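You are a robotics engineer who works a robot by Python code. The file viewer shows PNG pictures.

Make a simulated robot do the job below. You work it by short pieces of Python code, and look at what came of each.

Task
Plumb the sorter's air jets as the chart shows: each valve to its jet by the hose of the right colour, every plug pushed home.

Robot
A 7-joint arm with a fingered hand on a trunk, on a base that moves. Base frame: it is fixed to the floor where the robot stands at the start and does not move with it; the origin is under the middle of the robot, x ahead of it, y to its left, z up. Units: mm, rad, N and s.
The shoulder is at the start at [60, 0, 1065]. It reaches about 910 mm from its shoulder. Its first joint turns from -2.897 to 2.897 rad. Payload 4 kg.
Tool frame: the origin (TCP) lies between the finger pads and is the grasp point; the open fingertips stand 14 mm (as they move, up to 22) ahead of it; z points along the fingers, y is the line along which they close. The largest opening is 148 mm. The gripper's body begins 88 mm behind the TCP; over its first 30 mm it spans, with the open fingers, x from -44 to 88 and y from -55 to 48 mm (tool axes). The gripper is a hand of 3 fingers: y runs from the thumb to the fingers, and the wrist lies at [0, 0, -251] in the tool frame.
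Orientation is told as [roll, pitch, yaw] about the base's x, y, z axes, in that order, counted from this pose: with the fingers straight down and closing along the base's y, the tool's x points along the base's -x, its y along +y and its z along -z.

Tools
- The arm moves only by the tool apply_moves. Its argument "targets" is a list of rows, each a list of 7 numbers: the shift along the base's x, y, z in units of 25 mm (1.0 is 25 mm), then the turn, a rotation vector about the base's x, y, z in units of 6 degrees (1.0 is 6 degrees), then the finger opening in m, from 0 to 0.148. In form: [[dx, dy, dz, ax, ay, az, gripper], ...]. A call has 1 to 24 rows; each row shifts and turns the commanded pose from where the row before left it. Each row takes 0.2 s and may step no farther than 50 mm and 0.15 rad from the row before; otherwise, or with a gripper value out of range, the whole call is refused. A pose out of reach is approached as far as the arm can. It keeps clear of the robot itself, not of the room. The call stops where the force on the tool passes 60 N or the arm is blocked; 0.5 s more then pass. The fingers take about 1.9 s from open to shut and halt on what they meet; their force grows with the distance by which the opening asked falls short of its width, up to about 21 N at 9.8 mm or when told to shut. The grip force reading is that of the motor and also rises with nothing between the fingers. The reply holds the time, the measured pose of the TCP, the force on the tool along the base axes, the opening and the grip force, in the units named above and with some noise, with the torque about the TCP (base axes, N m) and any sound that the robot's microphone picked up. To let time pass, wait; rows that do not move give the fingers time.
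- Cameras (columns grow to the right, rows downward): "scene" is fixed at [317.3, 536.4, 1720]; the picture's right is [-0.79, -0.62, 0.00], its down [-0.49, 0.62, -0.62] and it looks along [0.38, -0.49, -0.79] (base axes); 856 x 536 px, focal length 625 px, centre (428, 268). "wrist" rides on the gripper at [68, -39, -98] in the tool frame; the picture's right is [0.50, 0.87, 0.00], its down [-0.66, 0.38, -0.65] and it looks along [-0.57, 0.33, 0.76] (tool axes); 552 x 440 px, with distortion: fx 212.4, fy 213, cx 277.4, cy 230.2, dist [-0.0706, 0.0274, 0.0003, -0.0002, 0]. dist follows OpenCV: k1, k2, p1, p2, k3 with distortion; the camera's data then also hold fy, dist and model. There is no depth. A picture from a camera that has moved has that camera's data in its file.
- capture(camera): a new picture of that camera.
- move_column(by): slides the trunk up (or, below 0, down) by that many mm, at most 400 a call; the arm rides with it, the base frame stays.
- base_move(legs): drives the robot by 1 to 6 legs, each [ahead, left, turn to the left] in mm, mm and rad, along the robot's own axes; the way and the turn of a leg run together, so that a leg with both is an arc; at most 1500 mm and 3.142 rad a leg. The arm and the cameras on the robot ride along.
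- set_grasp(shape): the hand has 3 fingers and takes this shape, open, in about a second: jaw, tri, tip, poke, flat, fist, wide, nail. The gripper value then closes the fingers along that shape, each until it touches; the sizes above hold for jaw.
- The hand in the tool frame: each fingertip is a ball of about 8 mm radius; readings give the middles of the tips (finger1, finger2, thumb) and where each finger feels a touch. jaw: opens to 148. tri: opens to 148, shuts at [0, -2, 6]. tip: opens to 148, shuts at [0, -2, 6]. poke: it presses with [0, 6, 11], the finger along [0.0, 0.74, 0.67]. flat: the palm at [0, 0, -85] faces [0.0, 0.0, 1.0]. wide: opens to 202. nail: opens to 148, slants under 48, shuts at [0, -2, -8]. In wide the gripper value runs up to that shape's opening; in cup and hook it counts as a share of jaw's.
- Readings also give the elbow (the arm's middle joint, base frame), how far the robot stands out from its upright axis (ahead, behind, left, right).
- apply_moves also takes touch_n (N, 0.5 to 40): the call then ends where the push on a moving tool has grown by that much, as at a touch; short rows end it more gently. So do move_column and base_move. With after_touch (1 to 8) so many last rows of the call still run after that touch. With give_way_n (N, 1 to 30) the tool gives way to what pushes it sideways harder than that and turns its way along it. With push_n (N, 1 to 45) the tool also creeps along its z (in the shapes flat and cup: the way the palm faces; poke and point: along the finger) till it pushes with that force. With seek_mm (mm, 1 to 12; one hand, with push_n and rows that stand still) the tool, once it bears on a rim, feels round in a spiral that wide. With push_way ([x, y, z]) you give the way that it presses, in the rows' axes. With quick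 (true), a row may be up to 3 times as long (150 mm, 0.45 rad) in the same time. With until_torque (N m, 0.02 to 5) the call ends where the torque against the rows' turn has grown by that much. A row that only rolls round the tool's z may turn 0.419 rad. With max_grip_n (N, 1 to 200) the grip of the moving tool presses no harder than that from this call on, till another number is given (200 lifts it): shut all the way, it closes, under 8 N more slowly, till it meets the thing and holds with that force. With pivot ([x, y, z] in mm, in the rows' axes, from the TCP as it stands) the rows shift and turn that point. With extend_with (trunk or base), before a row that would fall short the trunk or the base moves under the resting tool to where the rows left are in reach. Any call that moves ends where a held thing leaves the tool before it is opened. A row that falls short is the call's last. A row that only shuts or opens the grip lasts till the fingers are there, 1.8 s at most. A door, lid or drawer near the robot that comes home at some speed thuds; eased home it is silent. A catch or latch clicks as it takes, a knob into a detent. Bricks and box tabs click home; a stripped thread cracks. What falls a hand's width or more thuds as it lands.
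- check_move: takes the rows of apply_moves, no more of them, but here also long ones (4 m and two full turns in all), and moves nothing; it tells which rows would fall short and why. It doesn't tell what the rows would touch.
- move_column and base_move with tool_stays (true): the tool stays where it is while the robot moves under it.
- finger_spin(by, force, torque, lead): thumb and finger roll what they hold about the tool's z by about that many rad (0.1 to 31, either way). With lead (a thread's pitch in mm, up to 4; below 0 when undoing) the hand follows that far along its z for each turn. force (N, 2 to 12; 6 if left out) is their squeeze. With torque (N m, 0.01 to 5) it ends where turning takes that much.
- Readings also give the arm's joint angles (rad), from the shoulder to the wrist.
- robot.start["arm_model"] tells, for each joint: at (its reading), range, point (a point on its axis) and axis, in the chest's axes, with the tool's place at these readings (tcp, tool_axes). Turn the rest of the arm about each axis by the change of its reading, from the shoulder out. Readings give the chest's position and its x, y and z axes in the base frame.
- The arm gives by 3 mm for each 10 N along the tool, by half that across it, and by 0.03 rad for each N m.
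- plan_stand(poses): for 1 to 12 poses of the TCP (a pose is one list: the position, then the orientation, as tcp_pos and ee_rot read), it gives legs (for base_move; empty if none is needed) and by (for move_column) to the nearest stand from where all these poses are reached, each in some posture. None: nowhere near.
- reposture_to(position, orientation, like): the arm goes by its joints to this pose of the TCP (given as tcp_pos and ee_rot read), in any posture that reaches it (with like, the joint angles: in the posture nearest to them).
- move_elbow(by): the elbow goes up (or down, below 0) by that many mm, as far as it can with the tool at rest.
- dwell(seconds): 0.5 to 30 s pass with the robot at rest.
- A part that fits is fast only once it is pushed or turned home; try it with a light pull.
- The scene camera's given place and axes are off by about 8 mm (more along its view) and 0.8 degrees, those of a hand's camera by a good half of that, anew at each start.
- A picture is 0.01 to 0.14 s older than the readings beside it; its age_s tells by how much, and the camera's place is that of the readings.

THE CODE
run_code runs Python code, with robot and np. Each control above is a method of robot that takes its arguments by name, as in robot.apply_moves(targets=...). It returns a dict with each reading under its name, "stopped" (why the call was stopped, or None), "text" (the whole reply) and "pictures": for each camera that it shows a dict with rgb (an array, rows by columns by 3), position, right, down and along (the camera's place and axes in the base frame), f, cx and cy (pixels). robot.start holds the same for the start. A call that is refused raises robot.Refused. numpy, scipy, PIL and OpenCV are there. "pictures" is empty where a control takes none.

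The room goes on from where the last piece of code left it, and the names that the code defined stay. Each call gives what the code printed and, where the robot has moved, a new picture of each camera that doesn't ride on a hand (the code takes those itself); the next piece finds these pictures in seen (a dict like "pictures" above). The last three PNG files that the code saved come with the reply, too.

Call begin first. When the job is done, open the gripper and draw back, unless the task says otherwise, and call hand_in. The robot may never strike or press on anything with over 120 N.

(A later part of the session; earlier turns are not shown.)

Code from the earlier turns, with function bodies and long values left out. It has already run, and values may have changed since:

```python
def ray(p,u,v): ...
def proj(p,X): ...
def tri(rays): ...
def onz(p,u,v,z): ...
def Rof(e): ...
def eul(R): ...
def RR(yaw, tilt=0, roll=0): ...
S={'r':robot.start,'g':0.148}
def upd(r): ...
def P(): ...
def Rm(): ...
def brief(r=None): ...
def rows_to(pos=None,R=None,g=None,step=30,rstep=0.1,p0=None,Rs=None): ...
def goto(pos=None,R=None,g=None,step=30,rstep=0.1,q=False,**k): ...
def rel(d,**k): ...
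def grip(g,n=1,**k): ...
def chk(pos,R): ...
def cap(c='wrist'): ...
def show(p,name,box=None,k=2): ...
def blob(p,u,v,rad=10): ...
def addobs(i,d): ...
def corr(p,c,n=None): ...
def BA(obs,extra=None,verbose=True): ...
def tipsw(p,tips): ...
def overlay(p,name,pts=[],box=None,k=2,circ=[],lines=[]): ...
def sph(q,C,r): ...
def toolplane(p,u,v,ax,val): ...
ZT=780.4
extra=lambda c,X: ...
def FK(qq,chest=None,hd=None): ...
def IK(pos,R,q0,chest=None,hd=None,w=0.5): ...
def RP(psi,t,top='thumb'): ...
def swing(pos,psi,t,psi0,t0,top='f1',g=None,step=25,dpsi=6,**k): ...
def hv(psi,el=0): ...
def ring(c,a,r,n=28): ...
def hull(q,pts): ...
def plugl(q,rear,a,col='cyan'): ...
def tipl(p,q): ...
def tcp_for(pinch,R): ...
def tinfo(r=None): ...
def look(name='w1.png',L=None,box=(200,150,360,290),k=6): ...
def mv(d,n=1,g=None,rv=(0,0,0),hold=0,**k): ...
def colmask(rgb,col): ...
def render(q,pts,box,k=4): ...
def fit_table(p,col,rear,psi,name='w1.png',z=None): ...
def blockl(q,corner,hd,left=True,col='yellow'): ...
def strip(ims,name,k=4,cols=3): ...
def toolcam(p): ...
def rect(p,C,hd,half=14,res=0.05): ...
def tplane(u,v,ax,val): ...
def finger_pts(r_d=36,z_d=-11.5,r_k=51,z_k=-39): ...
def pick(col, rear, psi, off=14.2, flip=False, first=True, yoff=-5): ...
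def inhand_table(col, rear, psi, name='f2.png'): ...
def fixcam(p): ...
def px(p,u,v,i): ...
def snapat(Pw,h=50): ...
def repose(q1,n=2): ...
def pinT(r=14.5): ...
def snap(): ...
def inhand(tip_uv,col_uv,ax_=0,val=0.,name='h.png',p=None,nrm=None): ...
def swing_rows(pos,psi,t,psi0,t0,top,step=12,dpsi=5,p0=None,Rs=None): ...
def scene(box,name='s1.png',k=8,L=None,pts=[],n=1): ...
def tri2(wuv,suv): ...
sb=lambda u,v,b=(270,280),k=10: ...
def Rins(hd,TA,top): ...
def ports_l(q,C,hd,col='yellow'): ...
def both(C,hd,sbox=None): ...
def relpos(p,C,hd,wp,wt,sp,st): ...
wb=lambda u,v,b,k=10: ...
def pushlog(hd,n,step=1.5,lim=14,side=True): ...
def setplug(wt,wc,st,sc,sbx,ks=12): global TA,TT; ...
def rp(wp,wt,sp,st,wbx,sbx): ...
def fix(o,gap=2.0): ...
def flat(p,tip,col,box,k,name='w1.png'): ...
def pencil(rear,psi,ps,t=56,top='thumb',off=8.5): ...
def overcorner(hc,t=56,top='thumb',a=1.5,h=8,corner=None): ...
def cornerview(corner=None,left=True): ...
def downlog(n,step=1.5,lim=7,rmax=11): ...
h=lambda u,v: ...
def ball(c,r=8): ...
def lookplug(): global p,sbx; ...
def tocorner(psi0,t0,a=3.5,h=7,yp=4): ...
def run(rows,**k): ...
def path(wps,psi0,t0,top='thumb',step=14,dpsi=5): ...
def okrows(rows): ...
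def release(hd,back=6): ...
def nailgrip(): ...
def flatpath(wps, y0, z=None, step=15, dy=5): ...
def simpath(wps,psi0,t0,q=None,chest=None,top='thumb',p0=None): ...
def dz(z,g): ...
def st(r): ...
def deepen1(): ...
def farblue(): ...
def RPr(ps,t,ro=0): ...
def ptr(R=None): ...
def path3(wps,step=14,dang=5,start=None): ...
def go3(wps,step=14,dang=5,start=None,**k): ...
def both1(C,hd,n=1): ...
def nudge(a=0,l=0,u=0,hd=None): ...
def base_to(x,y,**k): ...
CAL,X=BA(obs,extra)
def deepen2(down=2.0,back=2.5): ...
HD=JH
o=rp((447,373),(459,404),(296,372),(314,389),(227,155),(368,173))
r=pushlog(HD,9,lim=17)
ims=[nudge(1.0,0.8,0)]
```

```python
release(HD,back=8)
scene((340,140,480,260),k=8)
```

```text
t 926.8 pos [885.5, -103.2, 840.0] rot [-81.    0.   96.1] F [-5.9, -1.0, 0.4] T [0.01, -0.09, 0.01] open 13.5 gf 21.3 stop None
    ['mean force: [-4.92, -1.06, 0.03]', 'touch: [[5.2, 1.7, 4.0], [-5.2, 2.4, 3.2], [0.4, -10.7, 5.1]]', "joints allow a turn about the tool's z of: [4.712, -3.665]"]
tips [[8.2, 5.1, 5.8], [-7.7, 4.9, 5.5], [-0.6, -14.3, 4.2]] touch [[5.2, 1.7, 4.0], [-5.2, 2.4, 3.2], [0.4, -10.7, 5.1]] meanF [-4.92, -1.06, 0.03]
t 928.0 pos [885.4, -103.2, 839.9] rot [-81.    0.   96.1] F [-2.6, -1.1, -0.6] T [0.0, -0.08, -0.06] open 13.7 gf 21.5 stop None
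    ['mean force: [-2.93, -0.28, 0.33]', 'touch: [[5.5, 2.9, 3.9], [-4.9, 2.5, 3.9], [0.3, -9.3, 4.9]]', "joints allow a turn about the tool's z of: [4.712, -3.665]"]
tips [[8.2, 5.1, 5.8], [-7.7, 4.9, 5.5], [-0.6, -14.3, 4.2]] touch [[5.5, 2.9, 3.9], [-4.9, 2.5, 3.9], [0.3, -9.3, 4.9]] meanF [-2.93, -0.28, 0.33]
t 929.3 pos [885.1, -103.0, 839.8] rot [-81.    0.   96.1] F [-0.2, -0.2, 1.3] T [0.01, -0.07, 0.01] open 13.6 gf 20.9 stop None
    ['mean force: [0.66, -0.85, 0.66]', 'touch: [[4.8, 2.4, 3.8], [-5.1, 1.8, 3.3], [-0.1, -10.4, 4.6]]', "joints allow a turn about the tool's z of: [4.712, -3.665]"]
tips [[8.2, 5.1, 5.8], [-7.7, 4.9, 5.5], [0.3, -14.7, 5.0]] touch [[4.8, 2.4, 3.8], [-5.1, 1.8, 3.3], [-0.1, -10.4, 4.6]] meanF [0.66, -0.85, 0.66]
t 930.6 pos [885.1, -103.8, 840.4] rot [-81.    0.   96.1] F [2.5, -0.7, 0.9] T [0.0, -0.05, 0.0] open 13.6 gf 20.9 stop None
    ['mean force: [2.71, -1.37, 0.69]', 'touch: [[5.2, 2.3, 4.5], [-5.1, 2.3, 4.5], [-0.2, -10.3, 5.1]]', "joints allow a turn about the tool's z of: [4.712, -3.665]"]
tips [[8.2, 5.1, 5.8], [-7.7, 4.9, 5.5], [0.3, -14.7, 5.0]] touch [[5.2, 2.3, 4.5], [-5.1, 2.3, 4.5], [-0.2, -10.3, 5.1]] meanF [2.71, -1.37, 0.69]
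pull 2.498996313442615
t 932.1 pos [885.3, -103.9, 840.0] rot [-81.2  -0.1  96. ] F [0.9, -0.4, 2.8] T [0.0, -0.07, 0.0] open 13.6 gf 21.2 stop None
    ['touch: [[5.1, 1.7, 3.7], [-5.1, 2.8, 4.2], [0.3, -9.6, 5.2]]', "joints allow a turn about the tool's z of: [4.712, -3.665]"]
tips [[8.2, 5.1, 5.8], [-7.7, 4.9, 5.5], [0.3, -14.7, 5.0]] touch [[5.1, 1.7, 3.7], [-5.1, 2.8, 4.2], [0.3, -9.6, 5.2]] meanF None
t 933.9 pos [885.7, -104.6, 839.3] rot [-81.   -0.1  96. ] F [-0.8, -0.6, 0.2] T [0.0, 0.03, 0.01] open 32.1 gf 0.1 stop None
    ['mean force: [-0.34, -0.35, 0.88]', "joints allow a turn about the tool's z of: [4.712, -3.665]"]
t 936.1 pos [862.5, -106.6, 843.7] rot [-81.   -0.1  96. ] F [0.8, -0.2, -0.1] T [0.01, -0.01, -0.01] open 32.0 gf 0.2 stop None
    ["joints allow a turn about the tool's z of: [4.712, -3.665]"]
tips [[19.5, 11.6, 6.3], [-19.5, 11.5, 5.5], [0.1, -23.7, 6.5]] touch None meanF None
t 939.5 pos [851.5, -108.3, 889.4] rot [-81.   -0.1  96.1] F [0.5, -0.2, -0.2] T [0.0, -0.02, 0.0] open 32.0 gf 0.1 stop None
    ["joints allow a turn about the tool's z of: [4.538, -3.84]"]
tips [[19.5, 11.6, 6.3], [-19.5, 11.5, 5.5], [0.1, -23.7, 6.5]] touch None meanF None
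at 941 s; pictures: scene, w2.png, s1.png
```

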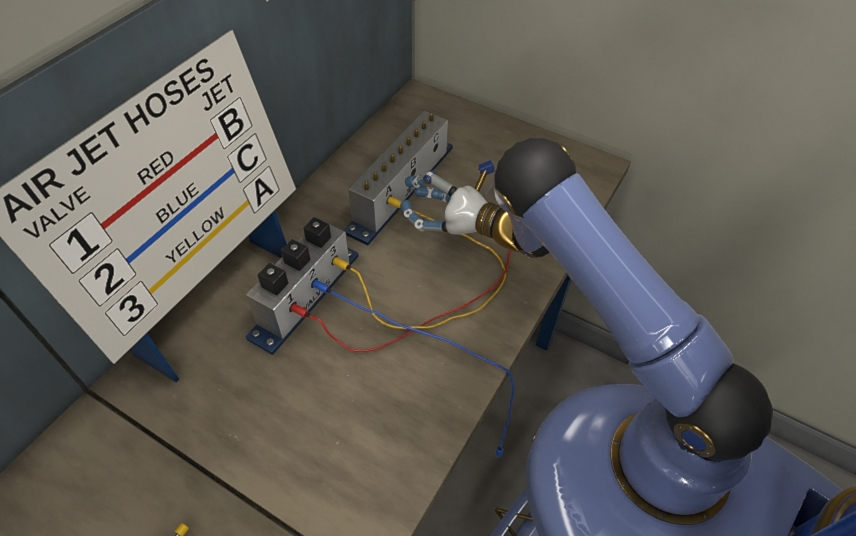

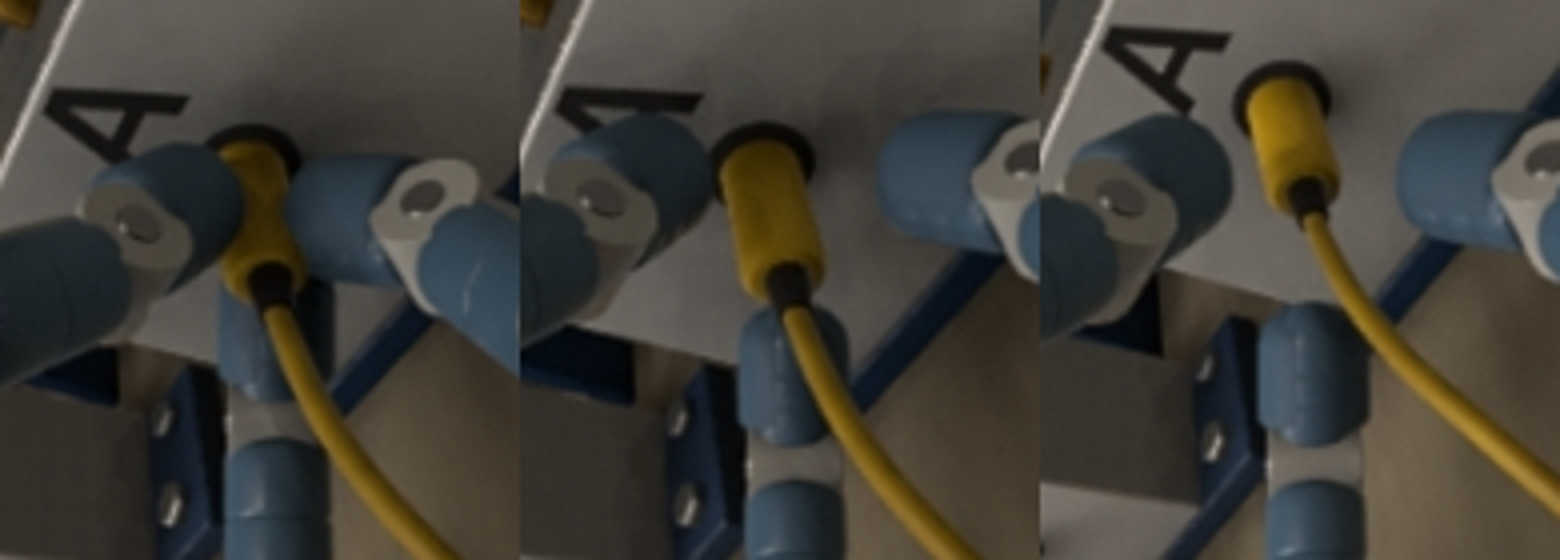

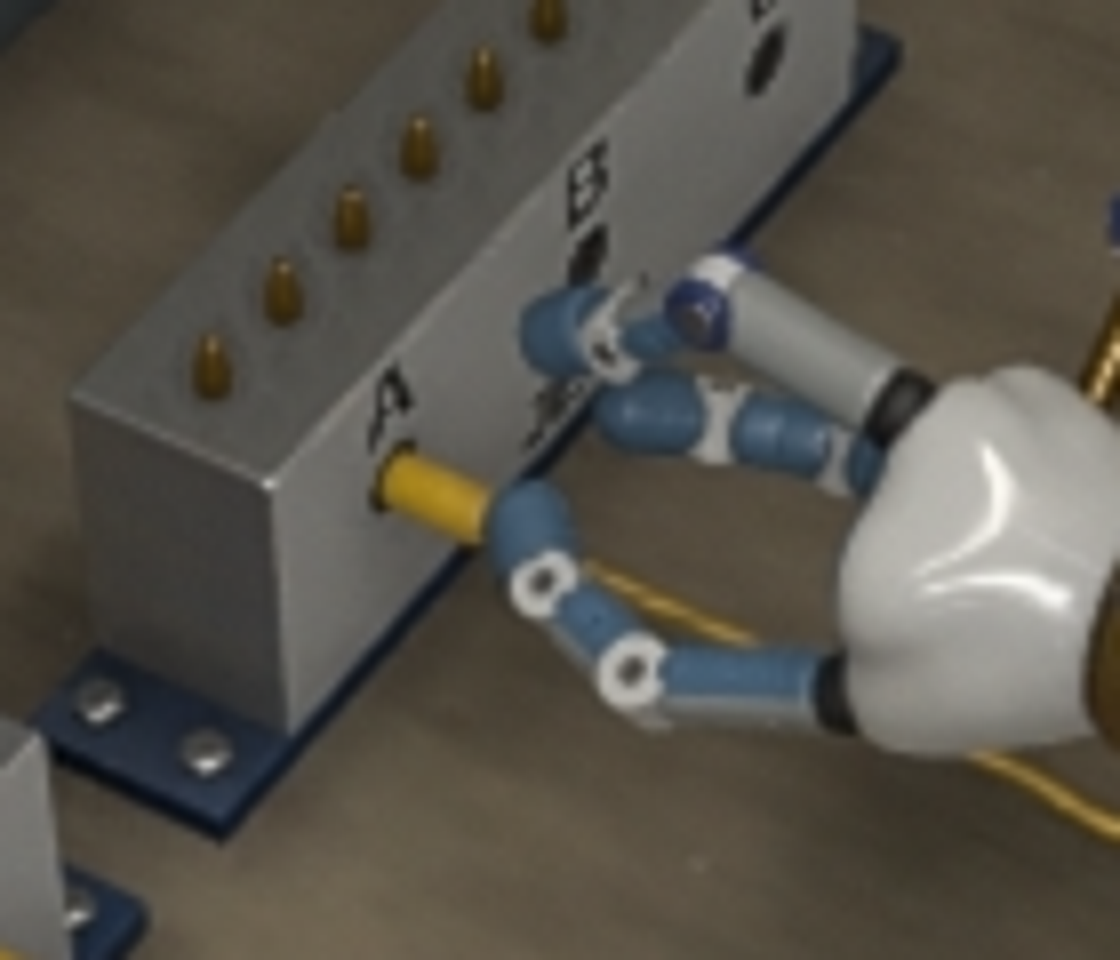

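```python
print(S['r']['joint angles'],S['r']['elbow'])
go3([((830,-115,950),6,65,0)])
for yaw in (205,25,160,-20):
    print(yaw, np.round(RR(yaw),2).tolist())
```

```text
[0.082, 1.044, -0.508, 1.944, 2.644, 1.429, 0.487] [554.3, 25.2, 1208.2]
every row is in reach
t 945.4 pos [832.2, -115.2, 950.2] rot [-65.4   0.3  95.3] F [0.2, 0.1, -1.4] T [-0.01, -0.01, -0.02] open 32.0 gf 0.1 stop None
    ["joints allow a turn about the tool's z of: [3.665, -4.712]"]
[-0.028, 0.726, -0.667, 2.03, 2.299, 1.038, 0.717] [494.9, 51.0, 1296.7] [ 5.2 65.4 -0.4]
205 [[0.91, 0.42, 0.0], [0.42, -0.91, 0.0], [0.0, 0.0, -1.0]]
25 [[-0.91, -0.42, 0.0], [-0.42, 0.91, 0.0], [0.0, 0.0, -1.0]]
160 [[0.94, -0.34, 0.0], [-0.34, -0.94, 0.0], [0.0, 0.0, -1.0]]
-20 [[-0.94, 0.34, 0.0], [0.34, 0.94, 0.0], [0.0, 0.0, -1.0]]
at 946 s; pictures: scene
```

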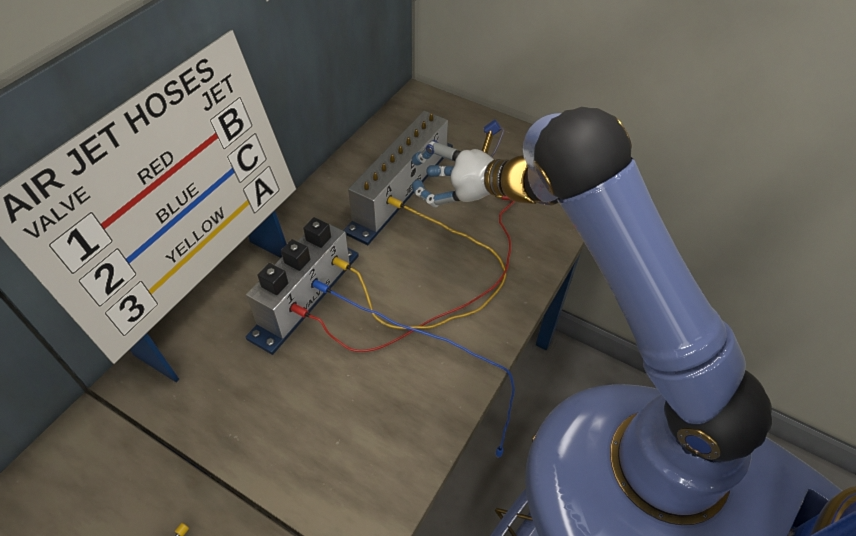

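```python
w=[((780,-220,930),15,40),((740,-280,900),25,10),((740,-300,880),60,0),((740,-300,850),115,0)]
q=simpath(w,5.2,65.4)
q=simpath([((740,-300,800),115,0),((740,-300,800),30,0)],115,0,q=q,p0=(740,-300,850))
q=simpath([((740,-300,830),-20,20),((740,-300,800),-55,56)],30,0,q=q,p0=(740,-300,800))
rows=path3([(a,b,c,0) for a,b,c in w]); okrows(rows)
```

```text
[ 780 -220  930] 15 40 [ 0.14  0.84 -0.86  1.65  1.53  1.11  1.22] 0.0
[ 740 -280  900] 25 10 [ 0.18  1.09 -1.03  1.2   1.08  1.33  1.5 ] 0.0
[ 740 -300  880] 60 0 [ 0.23  1.18 -1.01  0.98  0.92  1.37  1.05] 0.0
[ 740 -300  850] 115 0 [ 0.27  1.17 -0.86  1.    0.82  1.26  0.12] 0.0
[ 740 -300  800] 115 0 [ 0.28  1.25 -0.83  1.01  0.85  1.19  0.11] 0.0
[ 740 -300  800] 30 0 [ 0.23  1.32 -1.01  1.01  1.03  1.26  1.53] 0.0
[ 740 -300  830] -20 20 [ 0.08  1.13 -1.02  1.51  1.39  0.94  1.96] 0.0
[ 740 -300  800] -55 56 [-0.37  1.45 -1.11  1.92  2.81  0.52  1.64] 0.0
every row is in reach
at 949 s; pictures: scene
```

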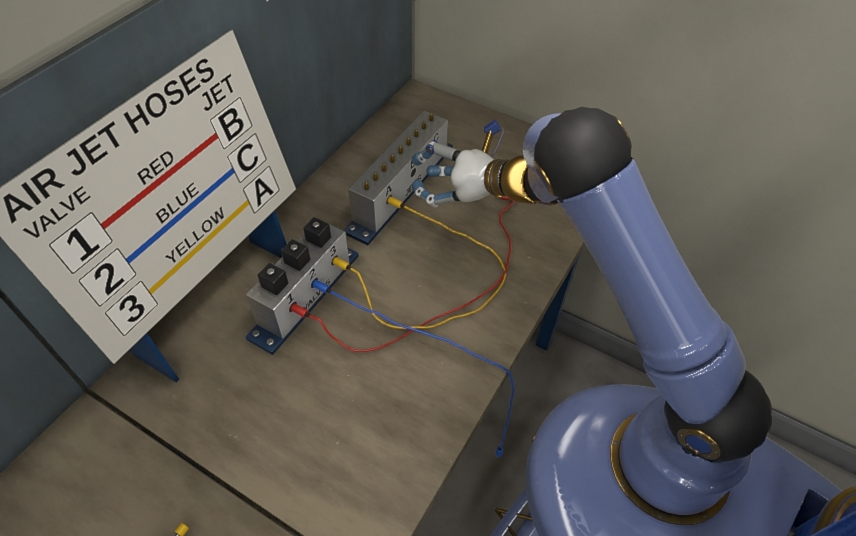

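```python
go3([(a,b,c,0) for a,b,c in w])
r=upd(robot.set_grasp(shape='nail')); S['g']=0.148; brief(r)
grip(0.042,2)
p=cap(); show(p,'w1.png')
```

```text
every row is in reach
t 960.2 pos [739.0, -298.4, 850.5] rot [   0.    -0.5 -155.2] F [0.1, -0.4, -0.7] T [0.0, 0.0, 0.01] open 32.0 gf 0.0 stop None
    ["joints allow a turn about the tool's z of: [2.967, -3.665]"]
[0.281, 1.166, -0.826, 0.993, 0.78, 1.262, 0.145] [550.5, -47.7, 1178.1] [-155.2    0.5   90. ]
t 961.5 pos [739.0, -298.5, 850.2] rot [  -0.1   -0.5 -155.4] F [0.1, -0.2, -0.7] T [0.02, 0.04, -0.01] open 140.9 gf 0.0 stop None
t 964.6 pos [739.1, -298.5, 850.2] rot [  -0.1   -0.5 -155.4] F [-0.6, 0.2, 0.0] T [-0.01, 0.02, 0.01] open 40.8 gf 0.1 stop None
    ['mean force: [-0.03, -0.02, -0.08]', "joints allow a turn about the tool's z of: [2.967, -3.665]"]
at 966 s; pictures: scene, w1.png
```

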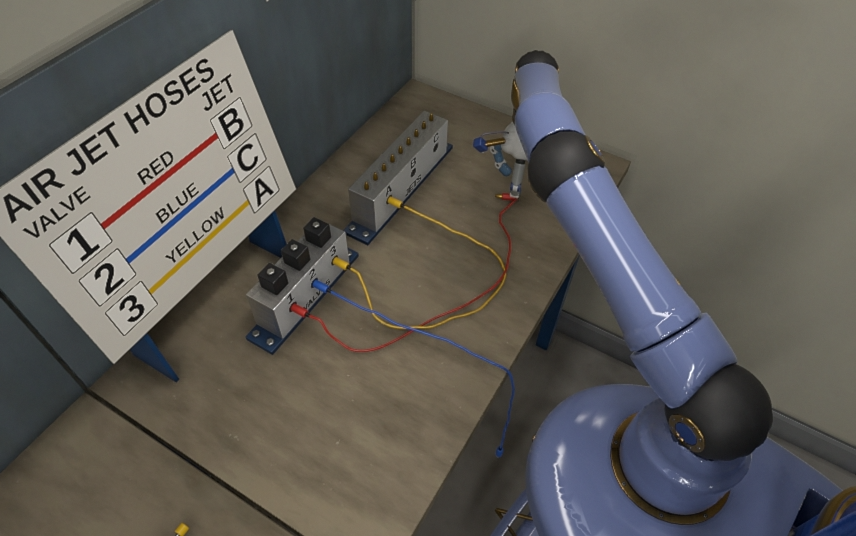

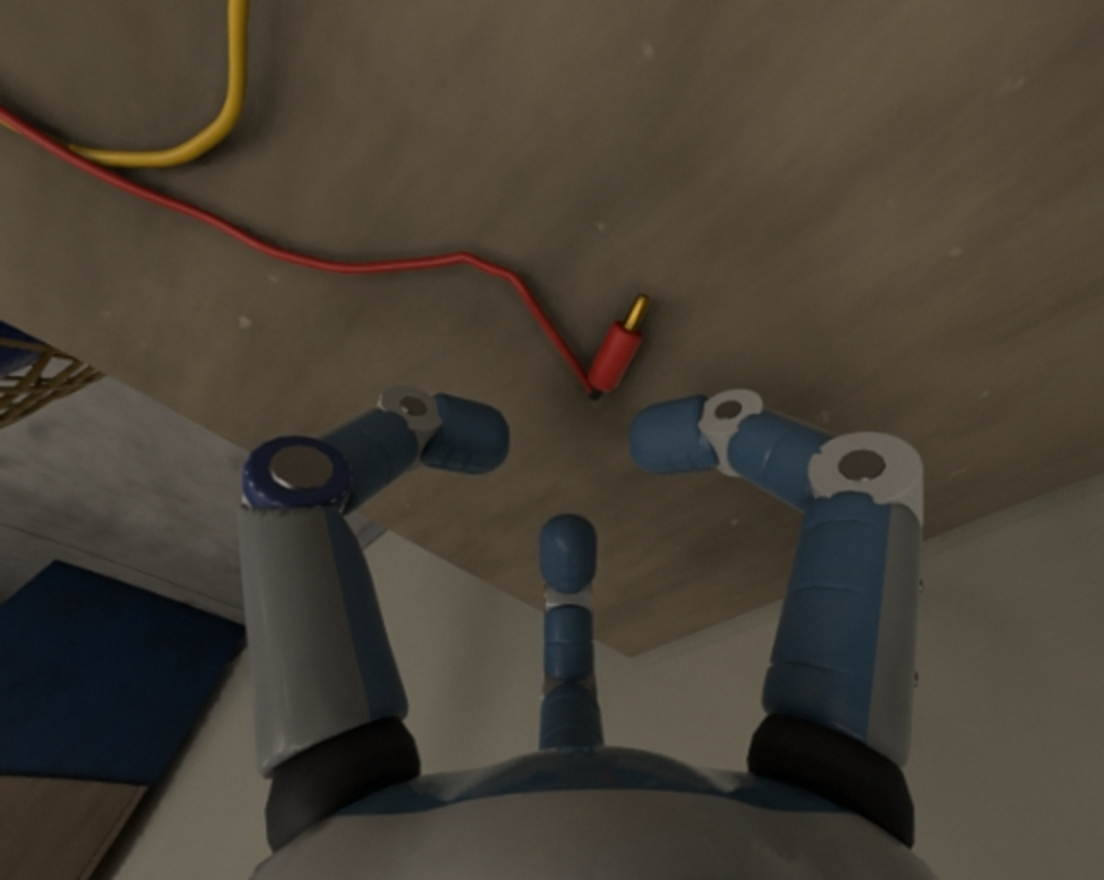

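```python
rear,psi=flat(p,(644,298),(595,398),(0,0,552,440),2,'f1.png')
q=corr(p,CAL)
for uv in [(512,277),(465,258),(340,268),(200,213),(75,160)]: print(onz(q,*h(*uv),ZT+2.5))
off=16
Rd=RR(psi+180); tg=rear+off*hv(psi)-Rd@[0,-5,0]; tg[2]=ZT+30
goto(tg,Rd,g=0.036,step=15,rstep=.09)
p=cap(); rear,psi=fit_table(p,'red',rear,psi,'f1.png')
```

```text
tip [ 782.38 -292.81  786.9 ] col [ 742.37 -320.51  786.9 ] len 48.66680796268055 rear [ 748.4  -316.33  786.9 ] psi 34.682757081205466
[ 744.65 -258.01  782.9 ]
[ 734.76 -242.14  782.9 ]
[ 693.26 -215.94  782.9 ]
[ 668.11 -173.58  782.9 ]
[ 650.41 -142.99  782.9 ]
t 969.7 pos [766.2, -309.7, 810.5] rot [   0.3   -0.1 -145.1] F [0.2, -0.1, -0.2] T [0.02, -0.02, -0.01] open 34.7 gf 0.2 stop None
    ["joints allow a turn about the tool's z of: [2.967, -3.316]"]
rear [ 747.84 -313.78  786.9 ] psi 32.7 score 621
at 971 s; pictures: scene, f1.png
```

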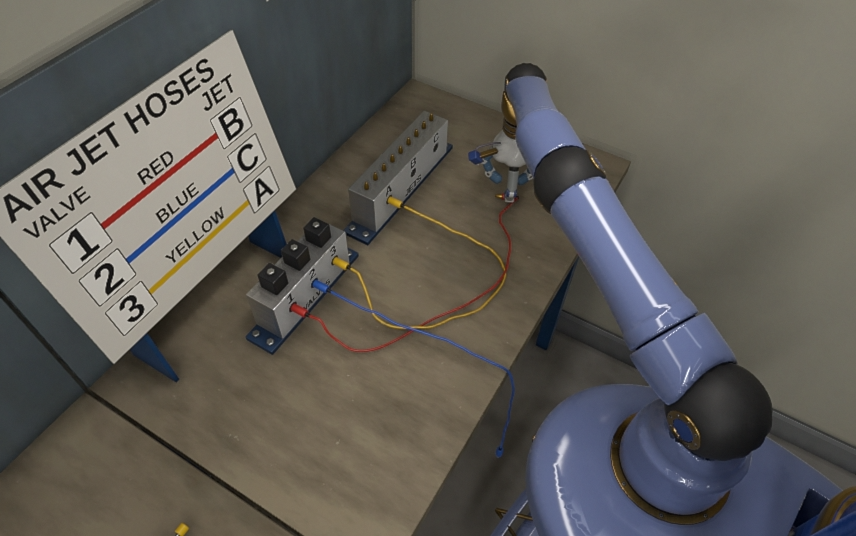

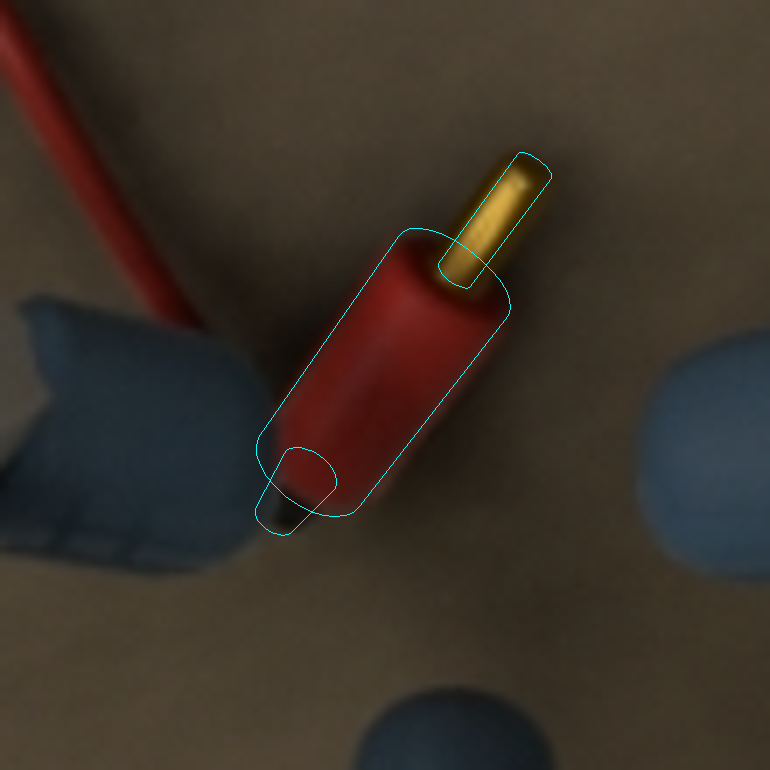

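```python
rear,psi=pick('red',rear,psi,off=15,first=False)
p=cap(); show(p,'w1.png',box=(200,140,360,320),k=5); tinfo()
```

```text
t 974.6 pos [762.7, -312.4, 788.0] rot [  -0.1    0.2 -147.4] F [0.2, -0.2, -0.5] T [-0.01, 0.0, 0.02] open 34.6 gf 0.0 stop None
    ["joints allow a turn about the tool's z of: [2.967, -3.316]"]
tips [[21.9, 11.8, -8.1], [-20.9, 12.8, -8.7], [0.3, -25.2, -7.8]] touch None meanF None
at 976 s; pictures: scene, w1.png
```

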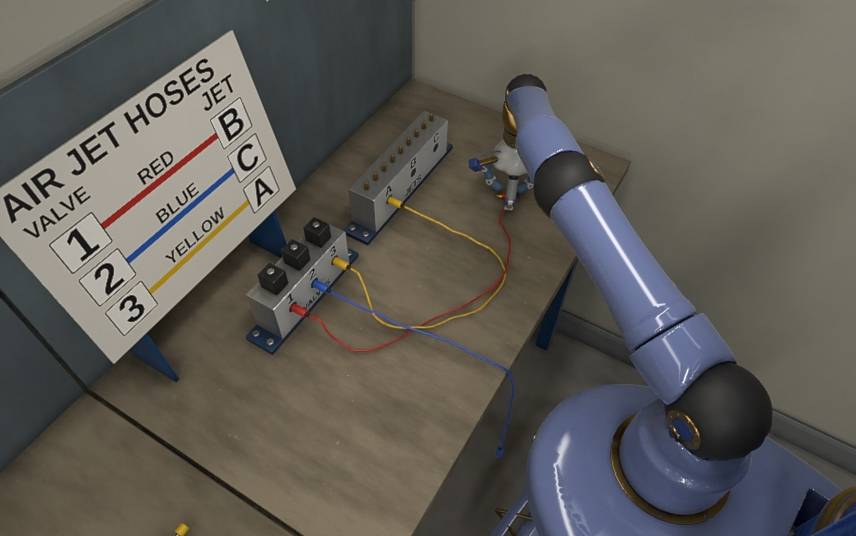

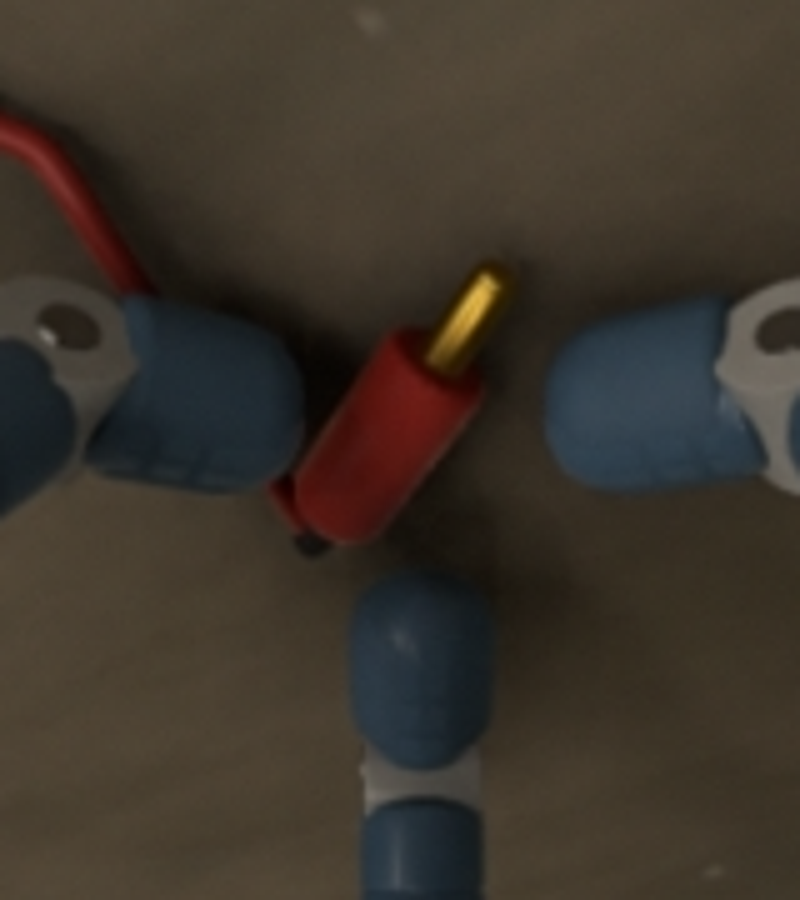

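```python
grip(0.028,2)
nailgrip()
p=cap(); show(p,'w1.png')
```

```text
t 979.5 pos [762.8, -312.3, 787.7] rot [  -0.1    0.2 -147.4] F [0.4, -0.1, -0.5] T [-0.02, -0.03, -0.01] open 27.4 gf 0.0 stop None
    ['mean force: [-0.1, 0.09, -0.09]', "joints allow a turn about the tool's z of: [2.967, -3.316]"]
t 982.2 pos [761.7, -312.6, 781.8] rot [  -0.2    0.2 -147.4] F [0.4, -0.7, 0.9] T [0.0, 0.01, 0.0] open 28.0 gf 0.1 stop stopped in row 7: the force on the tool changed by as much as was asked; the commanded pose now lies on the row's line, as far along as the tool got
    ["joints allow a turn about the tool's z of: [2.967, -3.316]", "stopped in row 7: the force on the tool changed by as much as was asked; the commanded pose now lies on the row's line, as far along as the tool got"]
tips [[18.9, 11.1, -7.5], [-18.4, 11.0, -7.9], [-0.2, -21.6, -8.7]] touch None meanF None
t 985.0 pos [761.8, -311.9, 779.2] rot [  -0.1    0.2 -147.4] F [-0.5, 0.5, 2.7] T [0.06, 0.03, 0.0] open 17.0 gf 4.9 stop None
    ['mean force: [-0.1, 0.07, 2.14]', 'touch: [[10.0, 1.4, -7.6], [-11.1, 3.1, -6.9], [0.7, -11.1, -8.0]]', "joints allow a turn about the tool's z of: [2.967, -3.316]"]
tips [[11.2, 8.3, -10.8], [-12.4, 9.0, -8.8], [0.3, -17.2, -8.3]] touch [[10.0, 1.4, -7.6], [-11.1, 3.1, -6.9], [0.7, -11.1, -8.0]] meanF [-0.1, 0.07, 2.14]
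t 986.9 pos [761.3, -313.3, 791.4] rot [  -0.1    0.2 -147.4] F [-0.3, -0.6, -0.6] T [0.01, -0.03, -0.01] open 16.3 gf 4.9 stop None
    ['touch: [[9.4, 1.3, -8.0], [-11.0, 3.1, -6.6], [0.7, -11.1, -7.2]]', "joints allow a turn about the tool's z of: [2.967, -3.316]"]
tips [[10.6, 7.0, -10.1], [-12.4, 9.0, -8.8], [0.3, -17.2, -8.3]] touch [[9.4, 1.3, -8.0], [-11.0, 3.1, -6.6], [0.7, -11.1, -7.2]] meanF None
at 989 s; pictures: scene, w2.png, w1.png
```

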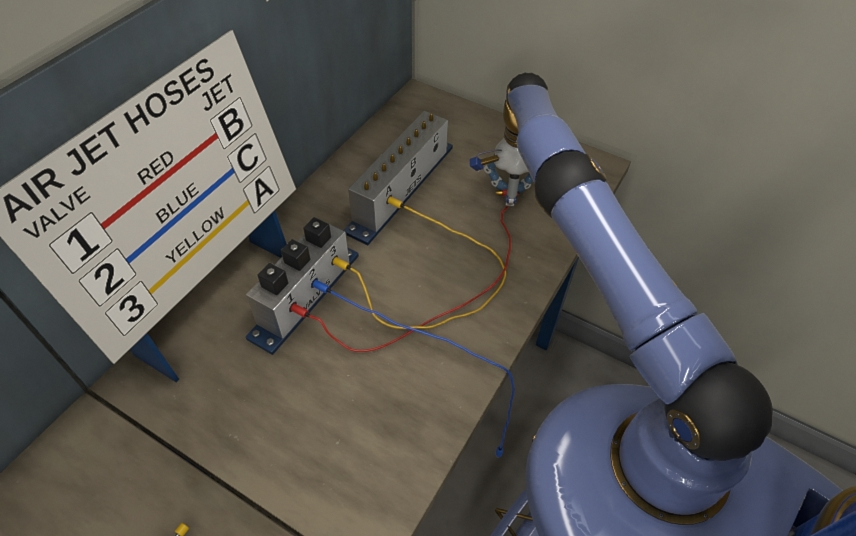

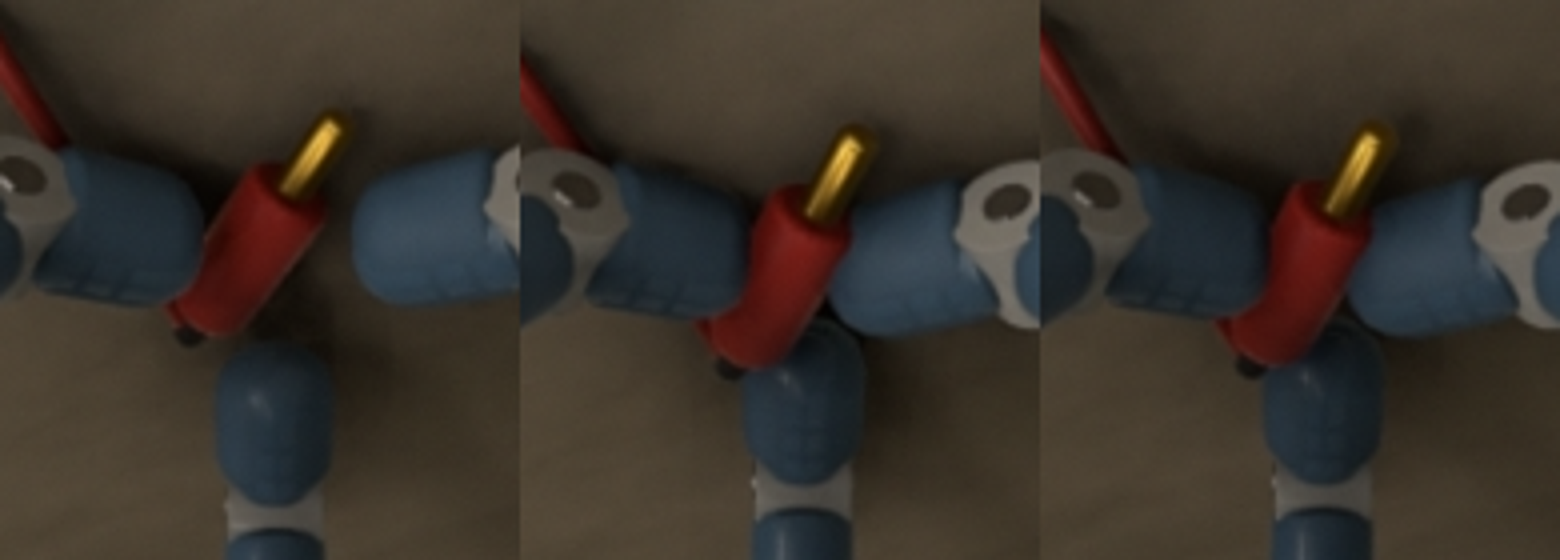

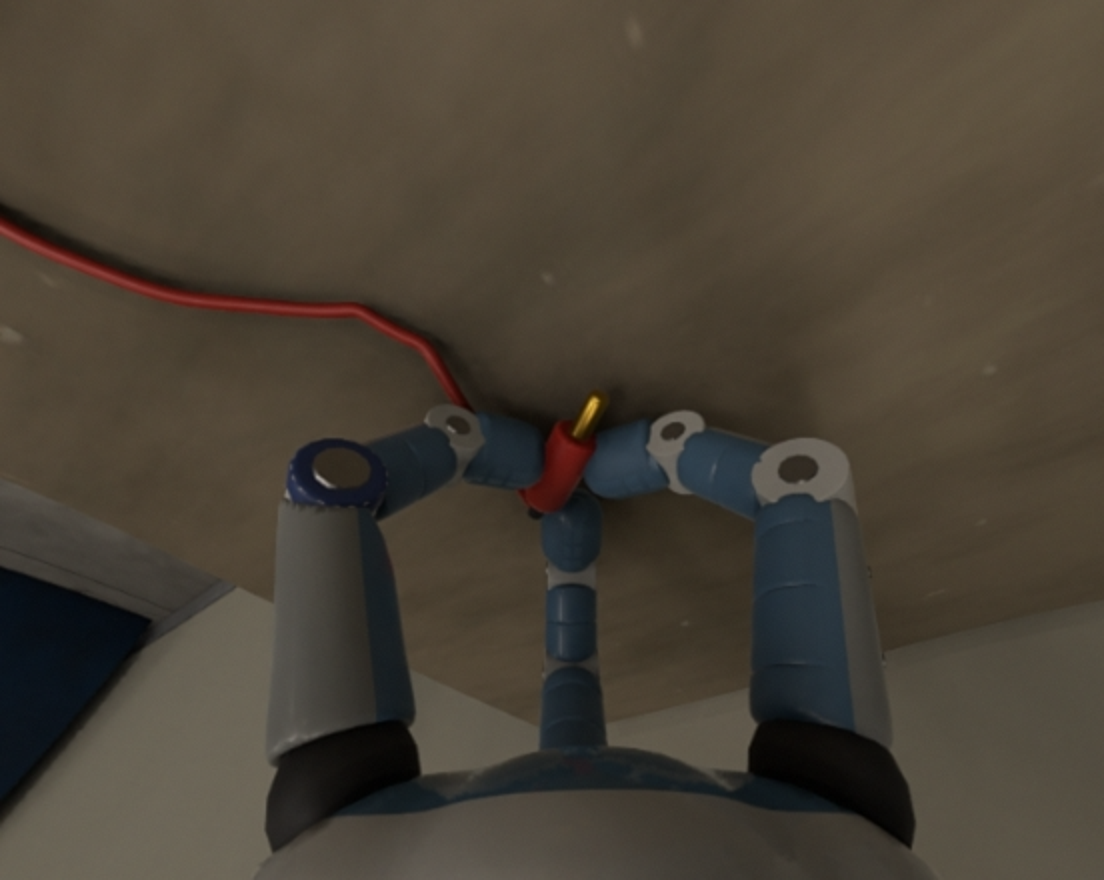

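```python
col=P()-22*hv(34)+5*hv(124); print(col)
ps0=122.6
wps=[]
for d in (-30,-60,-90,-120):
    pos=col+22*hv(34+d)-5*hv(124+d)+[0,d/120*6,0]; pos[2]=793
    wps.append((pos,ps0+d,0,0))
go3(wps,start=(ps0,0,0),dang=6); tinfo()
p=cap(); show(p,'w1.png'); scene((440,150,570,290),k=7)
```

```text
[ 740.27 -321.46  791.4 ]
every row is in reach
t 996.1 pos [737.1, -347.6, 792.2] rot [ 0.1  0.2 92.5] F [0.1, 0.5, 0.3] T [0.05, 0.01, 0.02] open 16.3 gf 4.6 stop None
    ['touch: [[9.3, 0.7, -7.8], [-10.9, 3.7, -7.6], [0.4, -10.6, -8.7]]', "joints allow a turn about the tool's z of: [0.873, -5.411]"]
[0.407, 1.405, -0.967, 0.728, 0.991, 1.318, 2.082] [545.7, -91.3, 1106.8] [-121.2    0.2 -123.7]
tips [[10.6, 7.0, -10.1], [-12.4, 9.0, -8.8], [0.3, -17.2, -8.3]] touch [[9.3, 0.7, -7.8], [-10.9, 3.7, -7.6], [0.4, -10.6, -8.7]] meanF None
at 998 s; pictures: scene, w1.png, s1.png
```

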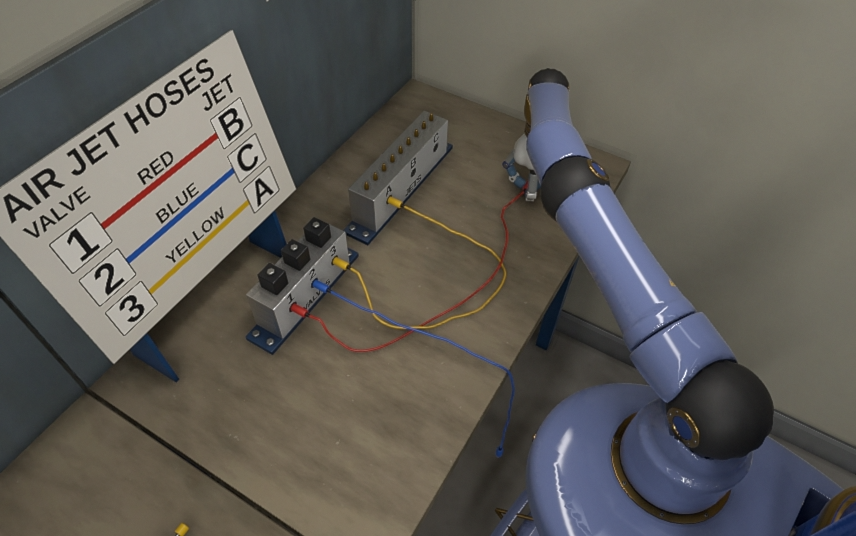

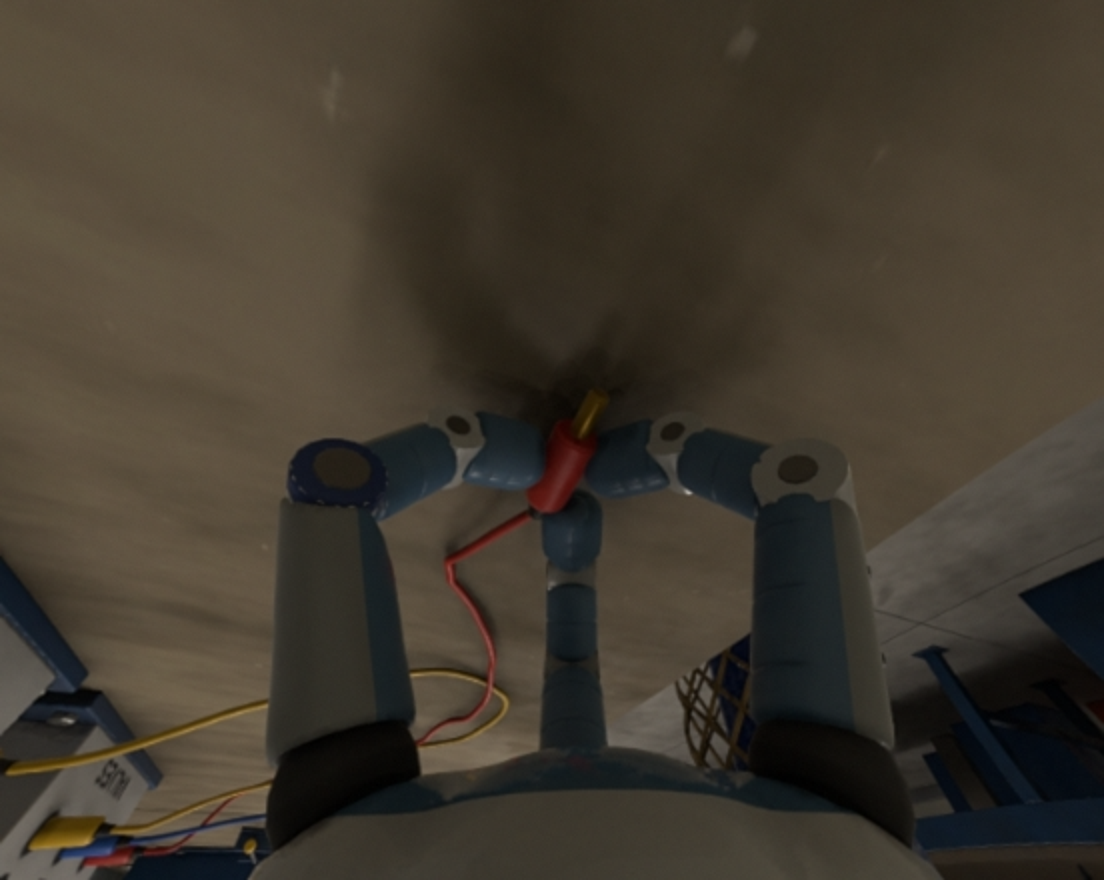

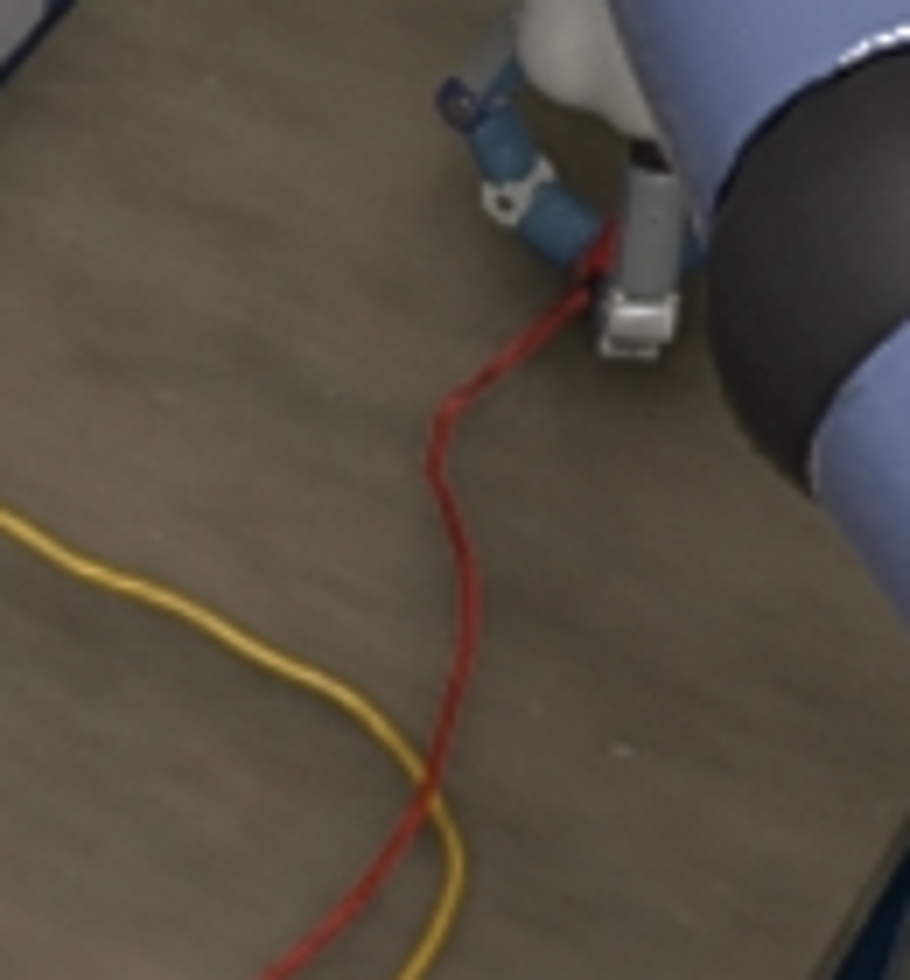

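```python
p0=P()
go3([(p0+[25,-3,0],2.6,0,0),(p0+[50,3,0],8,0,0)],start=(2.6,0,0),dang=6,step=8); tinfo()
p=cap(); show(p,'w1.png'); scene((440,150,570,290),k=7)
```

```text
would fall short: row 5, 6, 7, 8 (row 5: the arm is stretched; short by 6.0 mm and 0.017 rad; no clear posture reaches the last pose from here; it does with the base 100.0 mm ahead and 0.0 to the left; it does with the tool turned by [-0.157, -0.209, 0.0] rad about the base axes; with extend_with the robot looks for a place from which the rows are in reach)
Traceback (most recent call last):
  File "code177", line 2, in <module>
    go3([(p0+[25,-3,0],2.6,0,0),(p0+[50,3,0],8,0,0)],start=(2.6,0,0),dang=6,step=8); tinfo()
    ~~~^^^^^^^^^^^^^^^^^^^^^^^^^^^^^^^^^^^^^^^^^^^^^^^^^^^^^^^^^^^^^^^^^^^^^^^^^^^^
  File "code125", line 17, in go3
    if not okrows(rows): raise RuntimeError('unreachable')
                         ^^^^^^^^^^^^^^^^^^^^^^^^^^^^^^^^^
RuntimeError: unreachable
at 1001 s; pictures: scene
```

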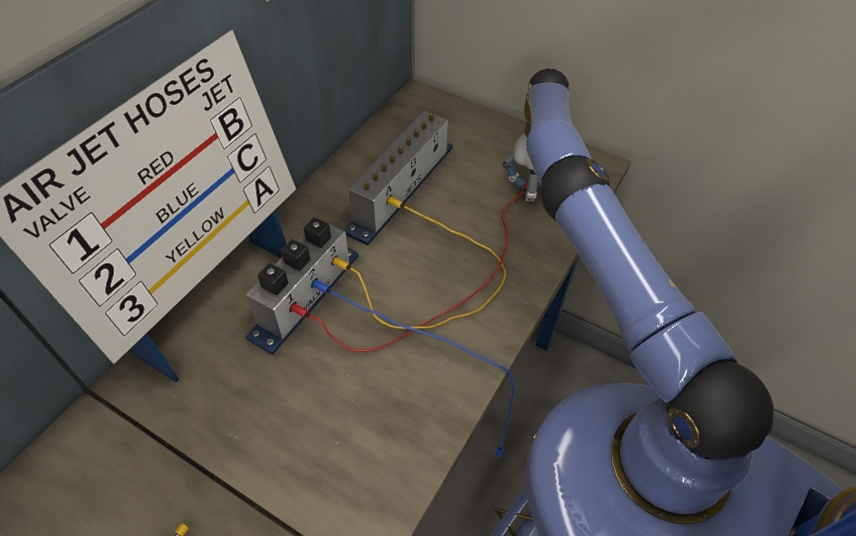

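```python
base_to(205,-30,tool_stays=True); tinfo()
p0=P()
go3([(p0+[25,-3,0],2.6,0,0),(p0+[50,3,0],8,0,0)],start=(2.6,0,0),dang=6,step=8); tinfo()
p=cap(); show(p,'w1.png'); scene((440,150,570,290),k=7)
```

```text
t 1006.7 pos [738.0, -348.8, 791.7] rot [ 0.1 -0.1 92.6] F [-0.3, 1.1, 0.8] T [-0.02, 0.01, 0.0] open 15.7 gf 5.1 stop None
    ['touch: [[9.6, 1.1, -6.8], [-10.9, 2.8, -6.7], [0.3, -11.0, -7.0]]']
[207.2, -35.1, 0.0] [0.087, 1.211, -0.939, 1.307, 1.0, 1.117, 1.955]
tips [[10.5, 6.7, -8.6], [-12.7, 8.1, -7.9], [0.3, -17.2, -8.3]] touch [[9.6, 1.1, -6.8], [-10.9, 2.8, -6.7], [0.3, -11.0, -7.0]] meanF None
every row is in reach
t 1009.3 pos [785.9, -345.6, 792.0] rot [ 0.2 -0.1 98. ] F [-0.1, 0.5, -0.1] T [0.01, 0.03, 0.02] open 15.7 gf 4.9 stop None
    ['touch: [[10.5, 0.9, -7.5], [-11.0, 2.9, -7.4], [0.5, -11.2, -6.6]]', "joints allow a turn about the tool's z of: [1.047, -5.76]"]
[0.14, 1.288, -0.92, 1.049, 0.962, 1.199, 2.026] [584.6, -108.6, 1140.1] [154.3   0.2 146.3]
tips [[10.5, 6.7, -8.6], [-13.3, 8.2, -9.5], [0.3, -17.2, -8.3]] touch [[10.5, 0.9, -7.5], [-11.0, 2.9, -7.4], [0.5, -11.2, -6.6]] meanF None
at 1011 s; pictures: scene, w1.png, s1.png
```

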